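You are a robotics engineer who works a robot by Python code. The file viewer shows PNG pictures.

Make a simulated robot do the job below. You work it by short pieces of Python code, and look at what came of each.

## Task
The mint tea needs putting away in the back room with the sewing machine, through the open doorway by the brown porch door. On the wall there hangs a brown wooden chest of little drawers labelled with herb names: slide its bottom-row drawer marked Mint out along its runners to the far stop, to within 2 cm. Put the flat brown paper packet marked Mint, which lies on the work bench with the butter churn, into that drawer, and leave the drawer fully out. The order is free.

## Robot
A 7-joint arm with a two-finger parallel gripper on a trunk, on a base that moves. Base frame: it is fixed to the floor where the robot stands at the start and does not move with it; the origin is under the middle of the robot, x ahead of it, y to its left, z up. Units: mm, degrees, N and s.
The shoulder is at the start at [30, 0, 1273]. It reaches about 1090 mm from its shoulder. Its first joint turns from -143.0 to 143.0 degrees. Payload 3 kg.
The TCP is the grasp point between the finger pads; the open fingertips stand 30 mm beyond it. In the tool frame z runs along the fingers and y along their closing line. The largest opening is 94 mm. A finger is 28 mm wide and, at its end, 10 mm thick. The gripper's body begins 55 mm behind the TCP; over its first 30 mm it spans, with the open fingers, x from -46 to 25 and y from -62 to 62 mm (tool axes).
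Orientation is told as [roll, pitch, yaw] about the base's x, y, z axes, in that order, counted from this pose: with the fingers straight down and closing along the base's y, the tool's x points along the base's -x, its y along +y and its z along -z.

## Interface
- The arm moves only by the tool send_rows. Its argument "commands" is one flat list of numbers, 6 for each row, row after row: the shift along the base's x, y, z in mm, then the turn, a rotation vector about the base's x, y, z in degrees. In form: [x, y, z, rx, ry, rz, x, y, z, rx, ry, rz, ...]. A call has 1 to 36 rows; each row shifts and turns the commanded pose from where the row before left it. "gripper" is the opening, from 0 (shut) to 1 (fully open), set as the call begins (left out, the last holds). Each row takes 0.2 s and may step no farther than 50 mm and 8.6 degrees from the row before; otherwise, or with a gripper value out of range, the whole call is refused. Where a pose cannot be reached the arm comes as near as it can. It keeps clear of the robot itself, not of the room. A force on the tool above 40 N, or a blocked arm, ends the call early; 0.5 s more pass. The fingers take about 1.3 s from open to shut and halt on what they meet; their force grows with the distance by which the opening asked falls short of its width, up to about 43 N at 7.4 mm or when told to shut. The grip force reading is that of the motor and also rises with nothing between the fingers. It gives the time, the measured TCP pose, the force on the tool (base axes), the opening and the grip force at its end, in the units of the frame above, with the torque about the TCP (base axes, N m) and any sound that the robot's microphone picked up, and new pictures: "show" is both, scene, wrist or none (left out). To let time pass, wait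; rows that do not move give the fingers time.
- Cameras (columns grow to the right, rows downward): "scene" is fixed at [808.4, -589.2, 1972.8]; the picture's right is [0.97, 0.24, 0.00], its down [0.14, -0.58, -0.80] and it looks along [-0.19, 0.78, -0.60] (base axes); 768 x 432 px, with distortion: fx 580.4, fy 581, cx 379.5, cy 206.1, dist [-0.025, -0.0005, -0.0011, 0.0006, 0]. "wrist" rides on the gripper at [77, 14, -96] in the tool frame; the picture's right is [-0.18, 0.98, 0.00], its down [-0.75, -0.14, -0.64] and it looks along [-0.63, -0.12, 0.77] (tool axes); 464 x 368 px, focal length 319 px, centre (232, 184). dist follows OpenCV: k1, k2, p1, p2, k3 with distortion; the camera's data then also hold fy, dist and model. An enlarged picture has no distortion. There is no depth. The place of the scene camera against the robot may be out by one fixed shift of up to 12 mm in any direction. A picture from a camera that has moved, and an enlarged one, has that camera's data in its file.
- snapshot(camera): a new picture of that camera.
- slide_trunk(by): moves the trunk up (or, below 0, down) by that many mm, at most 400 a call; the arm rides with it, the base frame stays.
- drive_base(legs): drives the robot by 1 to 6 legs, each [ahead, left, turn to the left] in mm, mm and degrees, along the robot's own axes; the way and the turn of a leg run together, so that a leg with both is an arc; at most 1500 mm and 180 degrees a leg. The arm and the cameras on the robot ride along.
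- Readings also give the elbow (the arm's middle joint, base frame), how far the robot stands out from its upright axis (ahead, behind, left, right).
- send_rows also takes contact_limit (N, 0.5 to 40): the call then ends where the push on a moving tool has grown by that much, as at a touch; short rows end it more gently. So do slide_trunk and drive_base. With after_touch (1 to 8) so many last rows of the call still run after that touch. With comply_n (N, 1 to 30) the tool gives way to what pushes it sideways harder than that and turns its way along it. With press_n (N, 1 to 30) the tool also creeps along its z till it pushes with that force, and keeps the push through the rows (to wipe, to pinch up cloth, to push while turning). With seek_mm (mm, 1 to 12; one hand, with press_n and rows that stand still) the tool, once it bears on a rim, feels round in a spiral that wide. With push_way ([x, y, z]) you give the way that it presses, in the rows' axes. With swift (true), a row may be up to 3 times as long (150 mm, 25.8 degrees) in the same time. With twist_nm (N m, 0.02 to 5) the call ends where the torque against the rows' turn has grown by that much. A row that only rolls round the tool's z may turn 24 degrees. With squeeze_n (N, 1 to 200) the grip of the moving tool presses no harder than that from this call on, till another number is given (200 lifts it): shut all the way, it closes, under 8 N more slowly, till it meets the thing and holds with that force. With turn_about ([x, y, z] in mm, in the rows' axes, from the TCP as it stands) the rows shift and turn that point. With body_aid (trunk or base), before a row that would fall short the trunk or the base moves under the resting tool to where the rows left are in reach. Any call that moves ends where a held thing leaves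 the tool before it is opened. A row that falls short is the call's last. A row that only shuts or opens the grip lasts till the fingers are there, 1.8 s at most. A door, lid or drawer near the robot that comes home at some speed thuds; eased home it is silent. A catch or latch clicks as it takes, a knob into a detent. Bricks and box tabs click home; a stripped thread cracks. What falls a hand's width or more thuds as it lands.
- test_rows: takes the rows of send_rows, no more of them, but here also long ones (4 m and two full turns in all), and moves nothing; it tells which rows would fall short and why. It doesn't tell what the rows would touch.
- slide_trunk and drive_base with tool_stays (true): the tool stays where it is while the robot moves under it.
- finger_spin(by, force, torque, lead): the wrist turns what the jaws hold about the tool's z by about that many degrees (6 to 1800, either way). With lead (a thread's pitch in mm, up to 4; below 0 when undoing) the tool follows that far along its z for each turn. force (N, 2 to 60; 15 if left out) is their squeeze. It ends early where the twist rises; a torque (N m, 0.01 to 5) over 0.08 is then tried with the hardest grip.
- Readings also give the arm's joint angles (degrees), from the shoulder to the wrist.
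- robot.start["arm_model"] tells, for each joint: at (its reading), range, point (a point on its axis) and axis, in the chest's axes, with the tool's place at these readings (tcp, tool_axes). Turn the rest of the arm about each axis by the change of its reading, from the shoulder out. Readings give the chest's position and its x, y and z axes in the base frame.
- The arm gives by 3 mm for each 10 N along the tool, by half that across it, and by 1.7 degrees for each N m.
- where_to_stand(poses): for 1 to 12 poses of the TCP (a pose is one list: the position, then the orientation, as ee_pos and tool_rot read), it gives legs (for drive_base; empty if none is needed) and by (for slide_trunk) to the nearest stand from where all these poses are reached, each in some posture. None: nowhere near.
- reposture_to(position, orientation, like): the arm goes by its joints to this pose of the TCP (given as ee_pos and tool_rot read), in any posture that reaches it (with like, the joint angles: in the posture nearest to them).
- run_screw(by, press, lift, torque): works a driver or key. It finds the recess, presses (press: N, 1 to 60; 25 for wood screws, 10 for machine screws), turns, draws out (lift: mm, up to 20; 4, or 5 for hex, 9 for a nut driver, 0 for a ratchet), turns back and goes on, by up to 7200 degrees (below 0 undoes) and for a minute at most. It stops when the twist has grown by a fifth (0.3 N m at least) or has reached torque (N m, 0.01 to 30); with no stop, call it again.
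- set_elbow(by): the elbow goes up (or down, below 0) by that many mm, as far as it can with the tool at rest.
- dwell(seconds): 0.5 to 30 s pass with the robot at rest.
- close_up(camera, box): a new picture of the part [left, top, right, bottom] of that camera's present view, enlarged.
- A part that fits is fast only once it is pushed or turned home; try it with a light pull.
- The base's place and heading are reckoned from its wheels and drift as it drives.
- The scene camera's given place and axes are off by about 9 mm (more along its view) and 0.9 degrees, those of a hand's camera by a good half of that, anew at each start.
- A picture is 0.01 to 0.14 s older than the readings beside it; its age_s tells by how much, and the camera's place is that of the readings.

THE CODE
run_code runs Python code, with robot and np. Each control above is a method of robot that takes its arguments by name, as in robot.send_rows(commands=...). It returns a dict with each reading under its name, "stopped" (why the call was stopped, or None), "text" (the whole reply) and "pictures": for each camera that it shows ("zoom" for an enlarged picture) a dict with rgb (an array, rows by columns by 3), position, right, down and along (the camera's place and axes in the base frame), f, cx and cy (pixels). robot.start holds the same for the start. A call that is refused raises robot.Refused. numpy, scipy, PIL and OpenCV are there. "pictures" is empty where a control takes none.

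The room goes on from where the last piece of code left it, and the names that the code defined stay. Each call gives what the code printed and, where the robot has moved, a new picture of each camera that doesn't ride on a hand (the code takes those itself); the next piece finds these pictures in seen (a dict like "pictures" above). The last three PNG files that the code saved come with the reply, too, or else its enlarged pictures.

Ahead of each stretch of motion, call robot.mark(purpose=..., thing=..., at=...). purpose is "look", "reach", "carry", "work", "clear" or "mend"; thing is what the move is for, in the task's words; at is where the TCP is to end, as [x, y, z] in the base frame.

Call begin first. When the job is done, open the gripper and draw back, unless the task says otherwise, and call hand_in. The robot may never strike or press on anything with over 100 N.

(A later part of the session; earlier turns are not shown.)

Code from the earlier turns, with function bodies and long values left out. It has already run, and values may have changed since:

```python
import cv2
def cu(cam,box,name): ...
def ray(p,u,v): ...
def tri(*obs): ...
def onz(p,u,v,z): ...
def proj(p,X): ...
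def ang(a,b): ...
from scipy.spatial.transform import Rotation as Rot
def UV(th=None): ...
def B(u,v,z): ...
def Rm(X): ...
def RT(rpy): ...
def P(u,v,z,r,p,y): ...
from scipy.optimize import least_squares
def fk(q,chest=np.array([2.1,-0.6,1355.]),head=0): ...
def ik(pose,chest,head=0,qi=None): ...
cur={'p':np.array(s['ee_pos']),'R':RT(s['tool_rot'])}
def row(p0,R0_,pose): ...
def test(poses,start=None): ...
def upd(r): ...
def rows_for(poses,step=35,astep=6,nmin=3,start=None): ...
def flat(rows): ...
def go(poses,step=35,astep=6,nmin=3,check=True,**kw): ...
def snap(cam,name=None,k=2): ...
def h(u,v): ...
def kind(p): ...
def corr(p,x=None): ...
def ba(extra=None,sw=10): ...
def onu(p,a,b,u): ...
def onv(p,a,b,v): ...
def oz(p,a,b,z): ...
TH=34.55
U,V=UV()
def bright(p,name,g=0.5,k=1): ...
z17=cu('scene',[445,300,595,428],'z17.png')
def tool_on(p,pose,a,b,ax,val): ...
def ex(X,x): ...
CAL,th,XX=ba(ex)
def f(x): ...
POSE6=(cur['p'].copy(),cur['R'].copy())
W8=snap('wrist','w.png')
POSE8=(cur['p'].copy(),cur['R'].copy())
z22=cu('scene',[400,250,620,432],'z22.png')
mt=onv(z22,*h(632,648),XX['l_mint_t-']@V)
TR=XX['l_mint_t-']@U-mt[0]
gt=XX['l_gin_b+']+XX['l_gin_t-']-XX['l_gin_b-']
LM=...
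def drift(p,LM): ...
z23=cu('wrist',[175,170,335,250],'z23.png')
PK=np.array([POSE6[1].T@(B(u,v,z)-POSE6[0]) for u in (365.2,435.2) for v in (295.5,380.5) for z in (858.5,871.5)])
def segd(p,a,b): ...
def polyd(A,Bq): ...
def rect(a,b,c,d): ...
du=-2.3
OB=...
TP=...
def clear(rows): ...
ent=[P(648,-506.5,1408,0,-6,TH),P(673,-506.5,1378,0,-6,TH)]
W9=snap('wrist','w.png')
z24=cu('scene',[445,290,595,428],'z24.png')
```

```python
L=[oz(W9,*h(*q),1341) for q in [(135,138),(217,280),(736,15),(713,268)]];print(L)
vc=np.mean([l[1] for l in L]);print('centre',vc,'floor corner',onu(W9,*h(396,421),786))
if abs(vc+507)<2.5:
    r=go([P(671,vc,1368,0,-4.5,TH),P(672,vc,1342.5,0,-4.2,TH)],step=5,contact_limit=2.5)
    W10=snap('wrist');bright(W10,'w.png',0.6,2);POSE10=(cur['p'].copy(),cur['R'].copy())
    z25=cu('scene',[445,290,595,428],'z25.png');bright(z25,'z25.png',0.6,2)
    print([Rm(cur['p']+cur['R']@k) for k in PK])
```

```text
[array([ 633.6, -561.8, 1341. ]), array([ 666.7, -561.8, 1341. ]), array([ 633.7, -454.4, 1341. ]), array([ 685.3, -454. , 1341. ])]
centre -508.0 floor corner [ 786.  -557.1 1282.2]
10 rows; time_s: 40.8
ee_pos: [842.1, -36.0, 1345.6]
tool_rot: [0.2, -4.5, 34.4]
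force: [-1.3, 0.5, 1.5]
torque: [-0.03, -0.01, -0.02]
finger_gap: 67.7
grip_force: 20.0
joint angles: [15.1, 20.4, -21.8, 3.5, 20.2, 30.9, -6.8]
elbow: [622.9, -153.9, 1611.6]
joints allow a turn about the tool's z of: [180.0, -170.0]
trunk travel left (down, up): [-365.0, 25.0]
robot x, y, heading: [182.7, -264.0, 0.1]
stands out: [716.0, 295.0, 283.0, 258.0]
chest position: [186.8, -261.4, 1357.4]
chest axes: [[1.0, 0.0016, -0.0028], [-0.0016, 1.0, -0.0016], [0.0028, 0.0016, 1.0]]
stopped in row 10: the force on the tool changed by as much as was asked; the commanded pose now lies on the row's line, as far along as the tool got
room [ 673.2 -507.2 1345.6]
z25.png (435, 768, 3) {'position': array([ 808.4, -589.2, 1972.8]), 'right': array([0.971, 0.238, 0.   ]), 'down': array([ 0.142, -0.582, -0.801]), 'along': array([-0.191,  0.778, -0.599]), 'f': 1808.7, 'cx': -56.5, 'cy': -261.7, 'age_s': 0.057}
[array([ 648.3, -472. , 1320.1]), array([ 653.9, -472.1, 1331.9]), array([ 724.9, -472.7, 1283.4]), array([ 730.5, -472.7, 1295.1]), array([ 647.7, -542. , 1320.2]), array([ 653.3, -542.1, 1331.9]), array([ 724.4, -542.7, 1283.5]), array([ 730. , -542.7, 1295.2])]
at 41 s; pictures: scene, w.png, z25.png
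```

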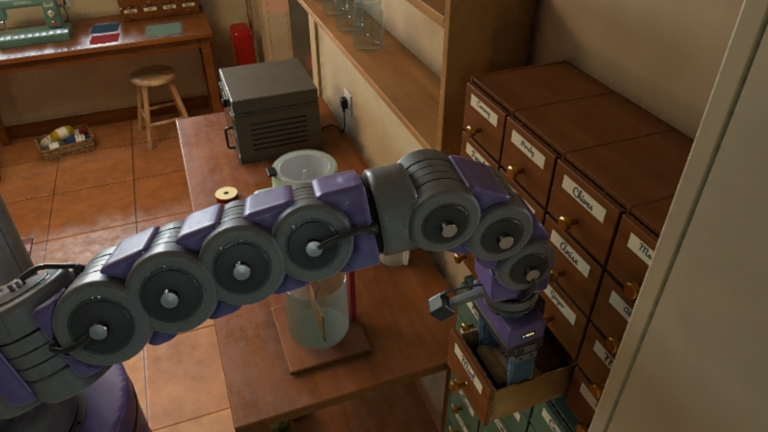

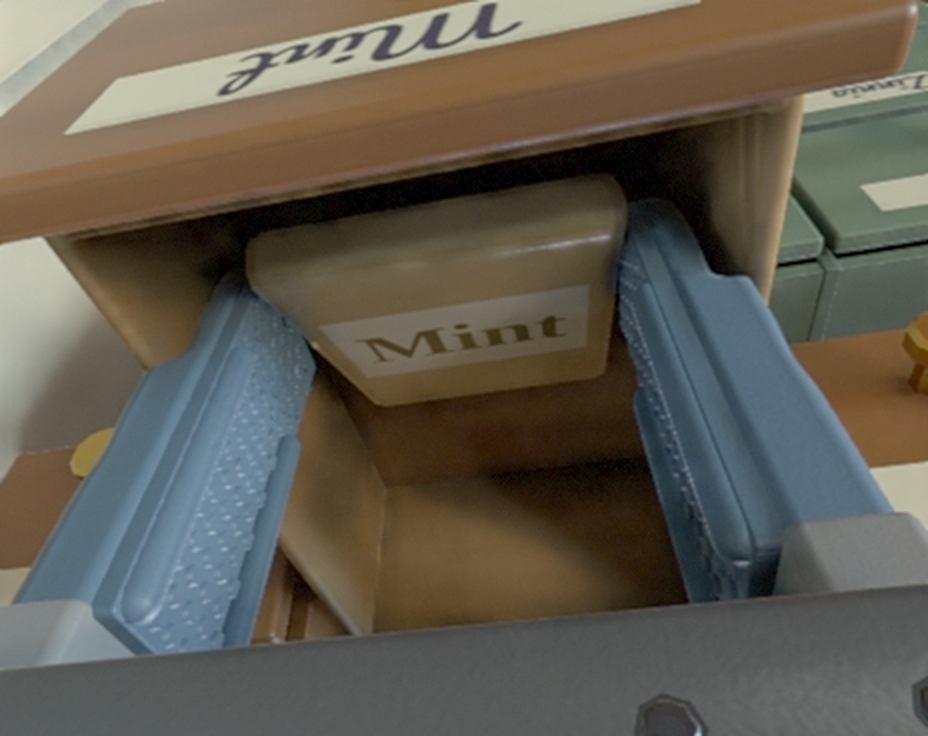

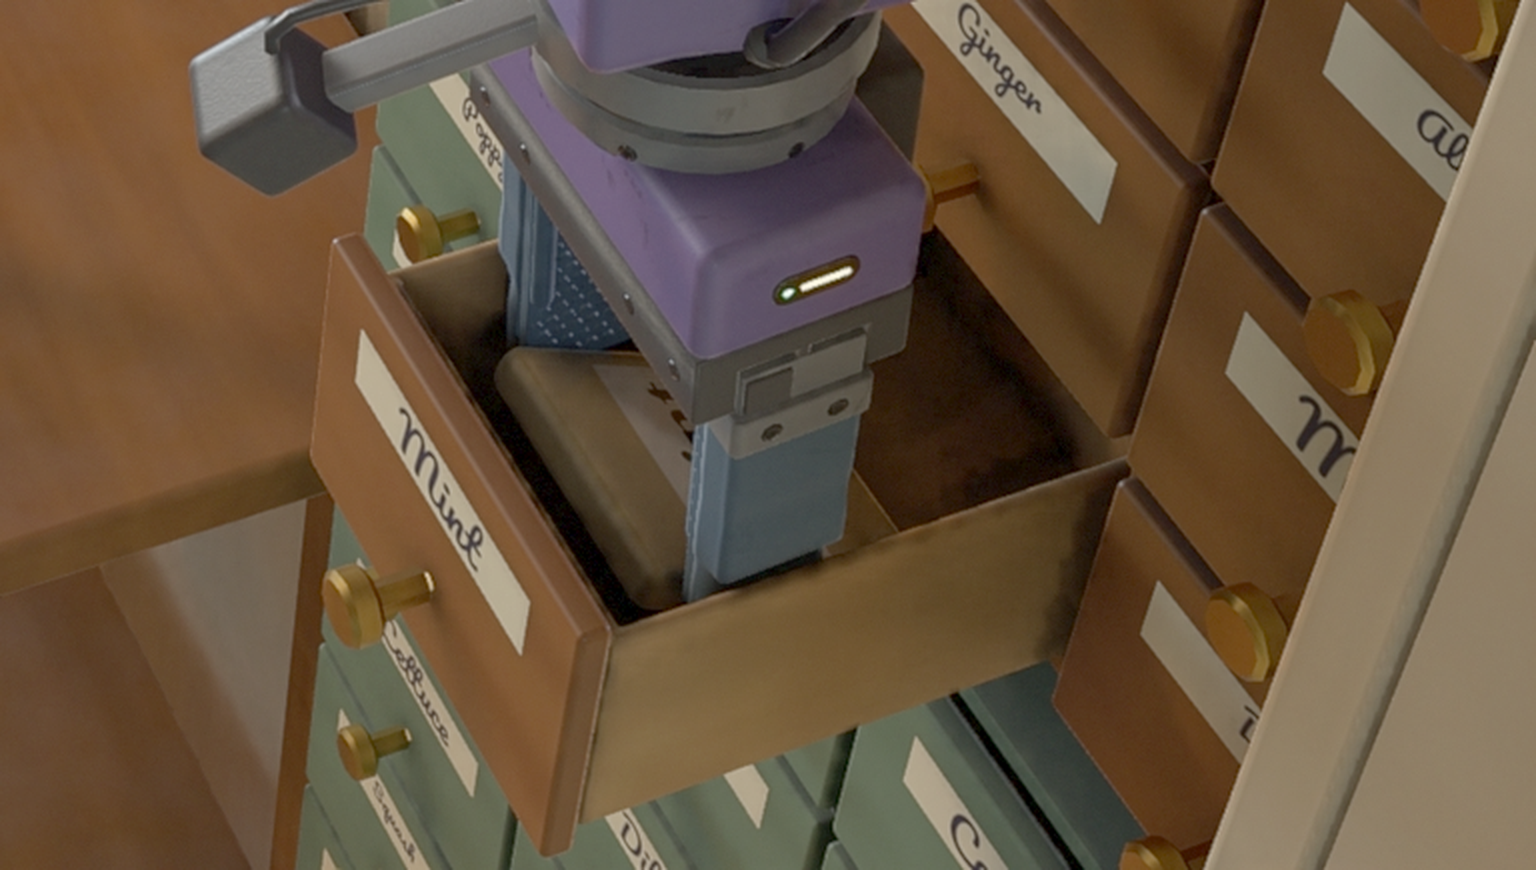

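```python
robot.mark(purpose='clear',thing='paper packet marked Mint',at=B(540,-507,1480).round().tolist())
r=upd(robot.send_rows(commands=[0]*18,gripper=0.8));print(r['text'],Rm(cur['p']))
W11=snap('wrist');bright(W11,'w.png',0.5,2)
z26=cu('scene',[445,290,595,428],'z26.png');bright(z26,'z26.png',0.6,2)
```

```text
time_s: 41.8
ee_pos: [842.2, -36.1, 1345.9]
tool_rot: [0.3, -4.3, 34.4]
force: [-0.4, 0.7, 1.0]
mean force: [-0.17, 0.16, 0.08]
torque: [-0.02, -0.01, -0.03]
finger_gap: 74.4
grip_force: 0.1
joint angles: [15.0, 20.4, -21.8, 3.4, 20.1, 31.0, -6.8]
elbow: [622.9, -153.9, 1611.6]
joints allow a turn about the tool's z of: [180.0, -170.0]
trunk travel left (down, up): [-365.0, 25.0]
robot x, y, heading: [182.8, -264.0, 0.1]
stands out: [717.0, 295.0, 283.0, 258.0]
chest position: [187.0, -261.4, 1357.4]
chest axes: [[1.0, 0.0016, -0.003], [-0.0016, 1.0, -0.0016], [0.003, 0.0016, 1.0]] [ 673.2 -507.4 1345.9]
z26.png (435, 768, 3) {'position': array([ 808.4, -589.2, 1972.8]), 'right': array([0.971, 0.238, 0.   ]), 'down': array([ 0.142, -0.582, -0.801]), 'along': array([-0.191,  0.778, -0.599]), 'f': 1808.7, 'cx': -56.5, 'cy': -261.7, 'age_s': 0.06}
at 42 s; pictures: scene, w.png, z26.png
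```

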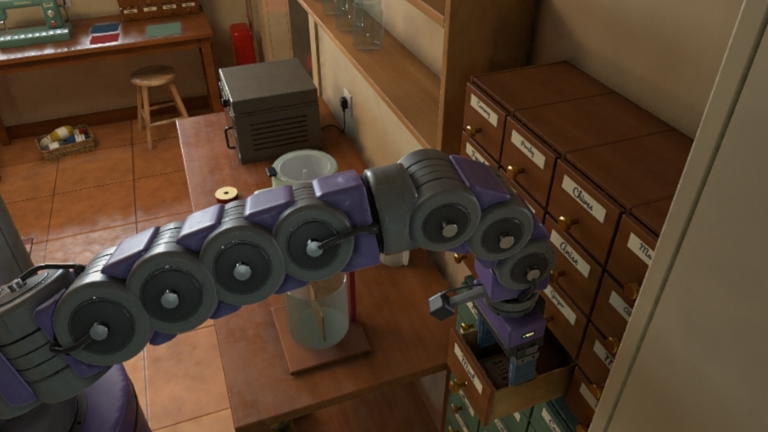

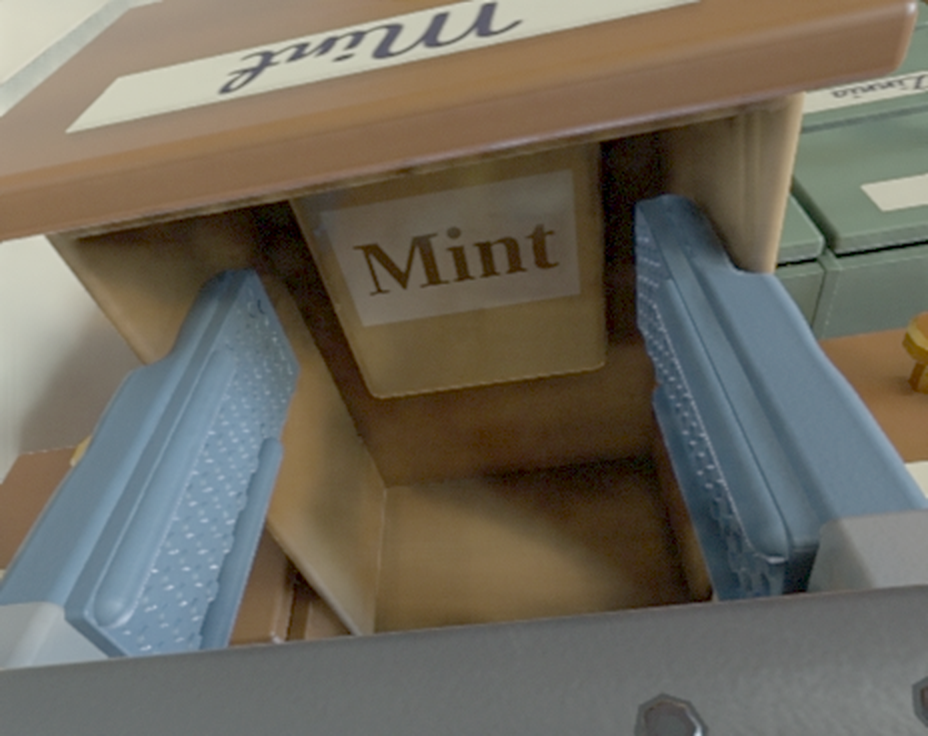

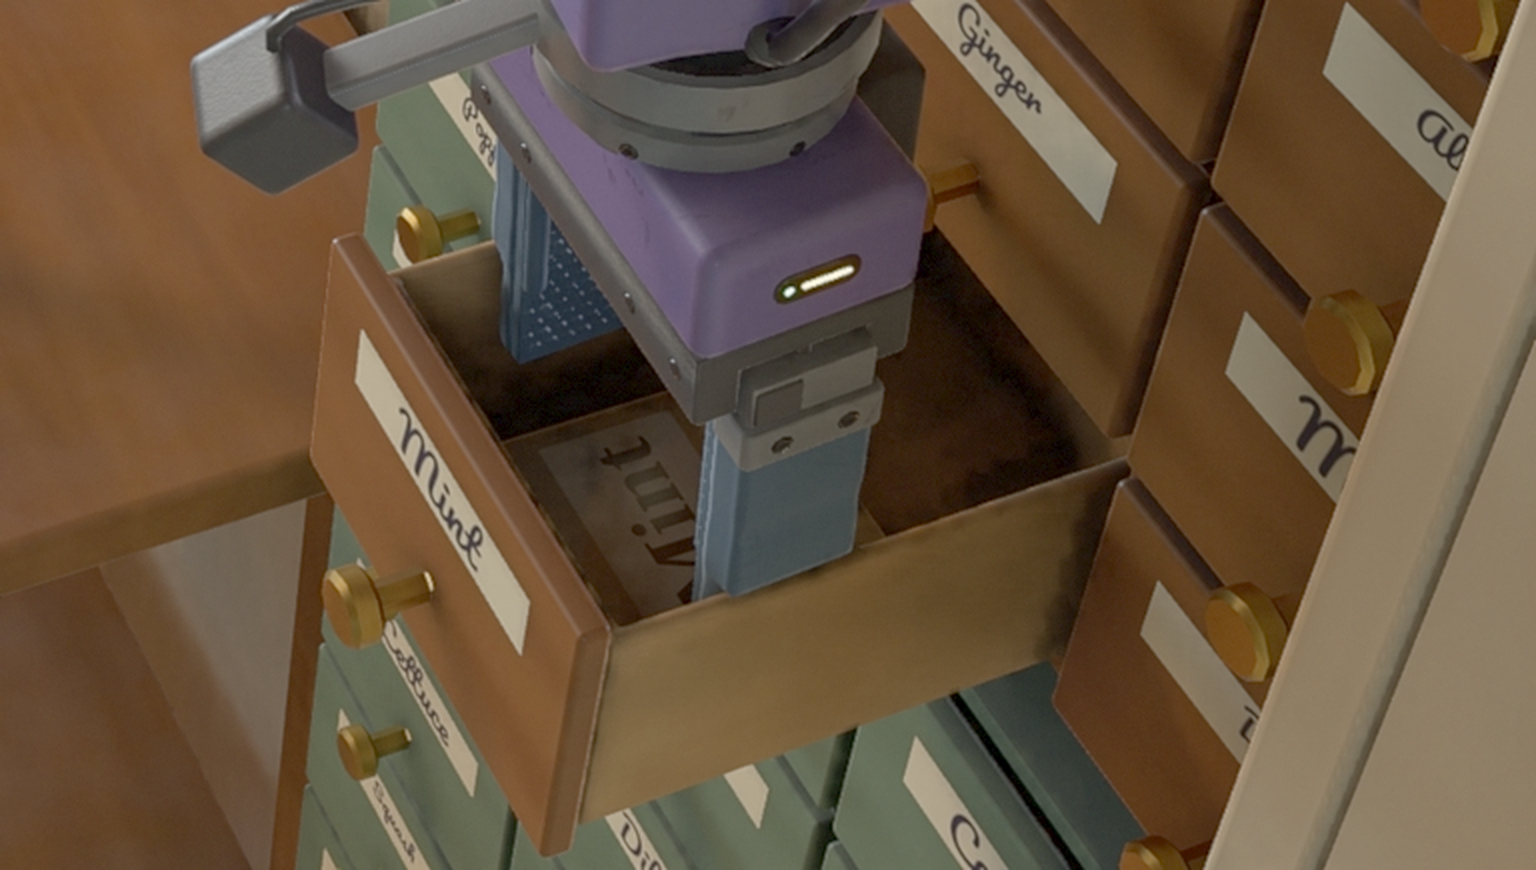

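```python
r=go([P(661,-507.5,1402,0,-5,TH)],step=16)
if r and r['stopped'] is None:
    r=go([P(520,-480,1485,0,-6,TH)],step=35,gripper=1.0)
z27=cu('scene',[445,290,595,428],'z27.png');bright(z27,'z27.png',0.6,2)
W12=snap('wrist');bright(W12,'w.png',0.7,2)
a=cv2.cvtColor(z24['rgb'],cv2.COLOR_RGB2GRAY);b=cv2.cvtColor(z27['rgb'],cv2.COLOR_RGB2GRAY)
m=cv2.matchTemplate(b,a[200:330,175:265],cv2.TM_CCOEFF_NORMED);_,sc,_,loc=cv2.minMaxLoc(m);d=np.array(loc)-[175,200]
print('shift px',d,round(sc,2),'drawer out by',XX['l_mint_t-']@U-onv(z27,263+d[0],302+d[1],-545.9)[0])
```

```text
6 rows; time_s: 44.1
ee_pos: [831.4, -44.0, 1401.5]
tool_rot: [-0.1, -4.7, 34.9]
force: [-0.6, -0.6, 0.0]
torque: [0.02, 0.07, 0.02]
finger_gap: 74.4
grip_force: 0.0
joint angles: [15.2, 18.7, -20.8, 3.1, 23.0, 32.8, -8.1]
elbow: [608.7, -160.4, 1645.3]
joints allow a turn about the tool's z of: [180.0, -170.0]
trunk travel left (down, up): [-365.0, 25.0]
robot x, y, heading: [182.8, -264.0, 0.1]
stands out: [704.0, 295.0, 275.0, 258.0]
chest position: [186.7, -261.4, 1357.4]
chest axes: [[1.0, 0.0016, -0.0027], [-0.0016, 1.0, -0.0015], [0.0027, 0.0016, 1.0]]
room [ 659.8 -507.7 1401.5]
7 rows; time_s: 45.9
ee_pos: [702.0, -99.1, 1485.3]
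tool_rot: [-0.3, -6.2, 34.5]
force: [-0.5, 0.0, 0.2]
torque: [-0.01, 0.02, -0.02]
finger_gap: 93.7
grip_force: 0.1
joint angles: [10.9, 5.4, -20.0, 16.6, 41.1, 28.9, -30.3]
elbow: [452.8, -133.1, 1761.1]
joints allow a turn about the tool's z of: [200.0, -150.0]
trunk travel left (down, up): [-365.0, 25.0]
robot x, y, heading: [182.7, -264.1, 0.1]
stands out: [566.0, 295.0, 270.0, 258.0]
chest position: [184.6, -263.4, 1356.9]
chest axes: [[1.0, 0.0016, -0.002], [-0.0016, 1.0, -0.0016], [0.002, 0.0016, 1.0]]
room [ 522.  -479.7 1485.3]
z27.png (435, 768, 3) {'position': array([ 808.4, -589.2, 1972.8]), 'right': array([0.971, 0.238, 0.   ]), 'down': array([ 0.142, -0.582, -0.801]), 'along': array([-0.191,  0.778, -0.599]), 'f': 1808.7, 'cx': -56.5, 'cy': -261.7, 'age_s': 0.05}
shift px [ 2 -1] 0.97 drawer out by 124.15860011252221
at 46 s; pictures: scene, z27.png, w.png
```

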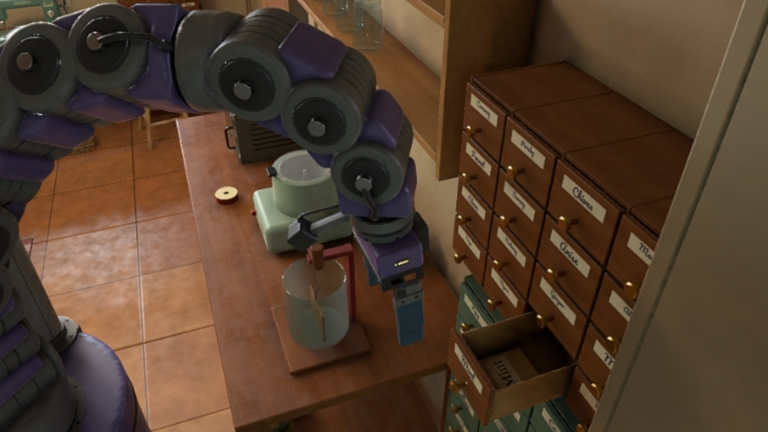

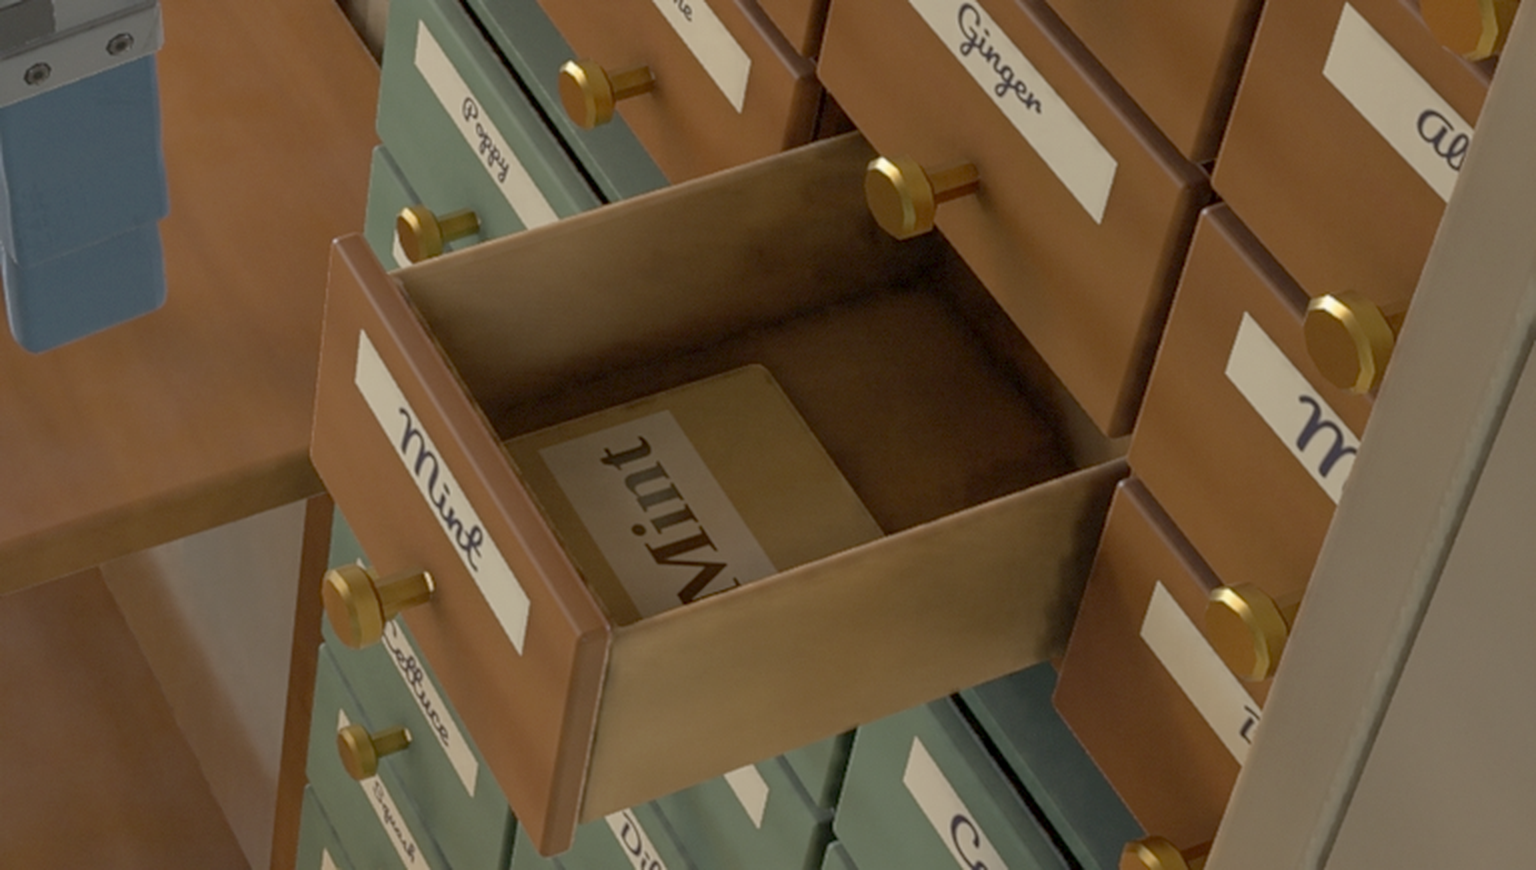

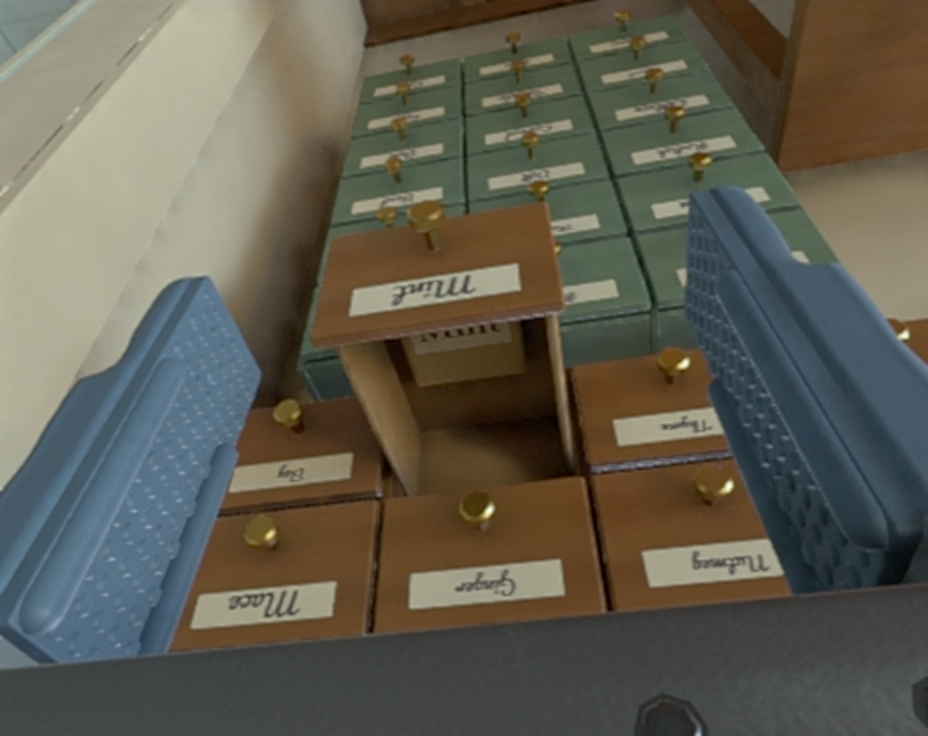

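Request:
hand_in()

```text
Handed in.
```

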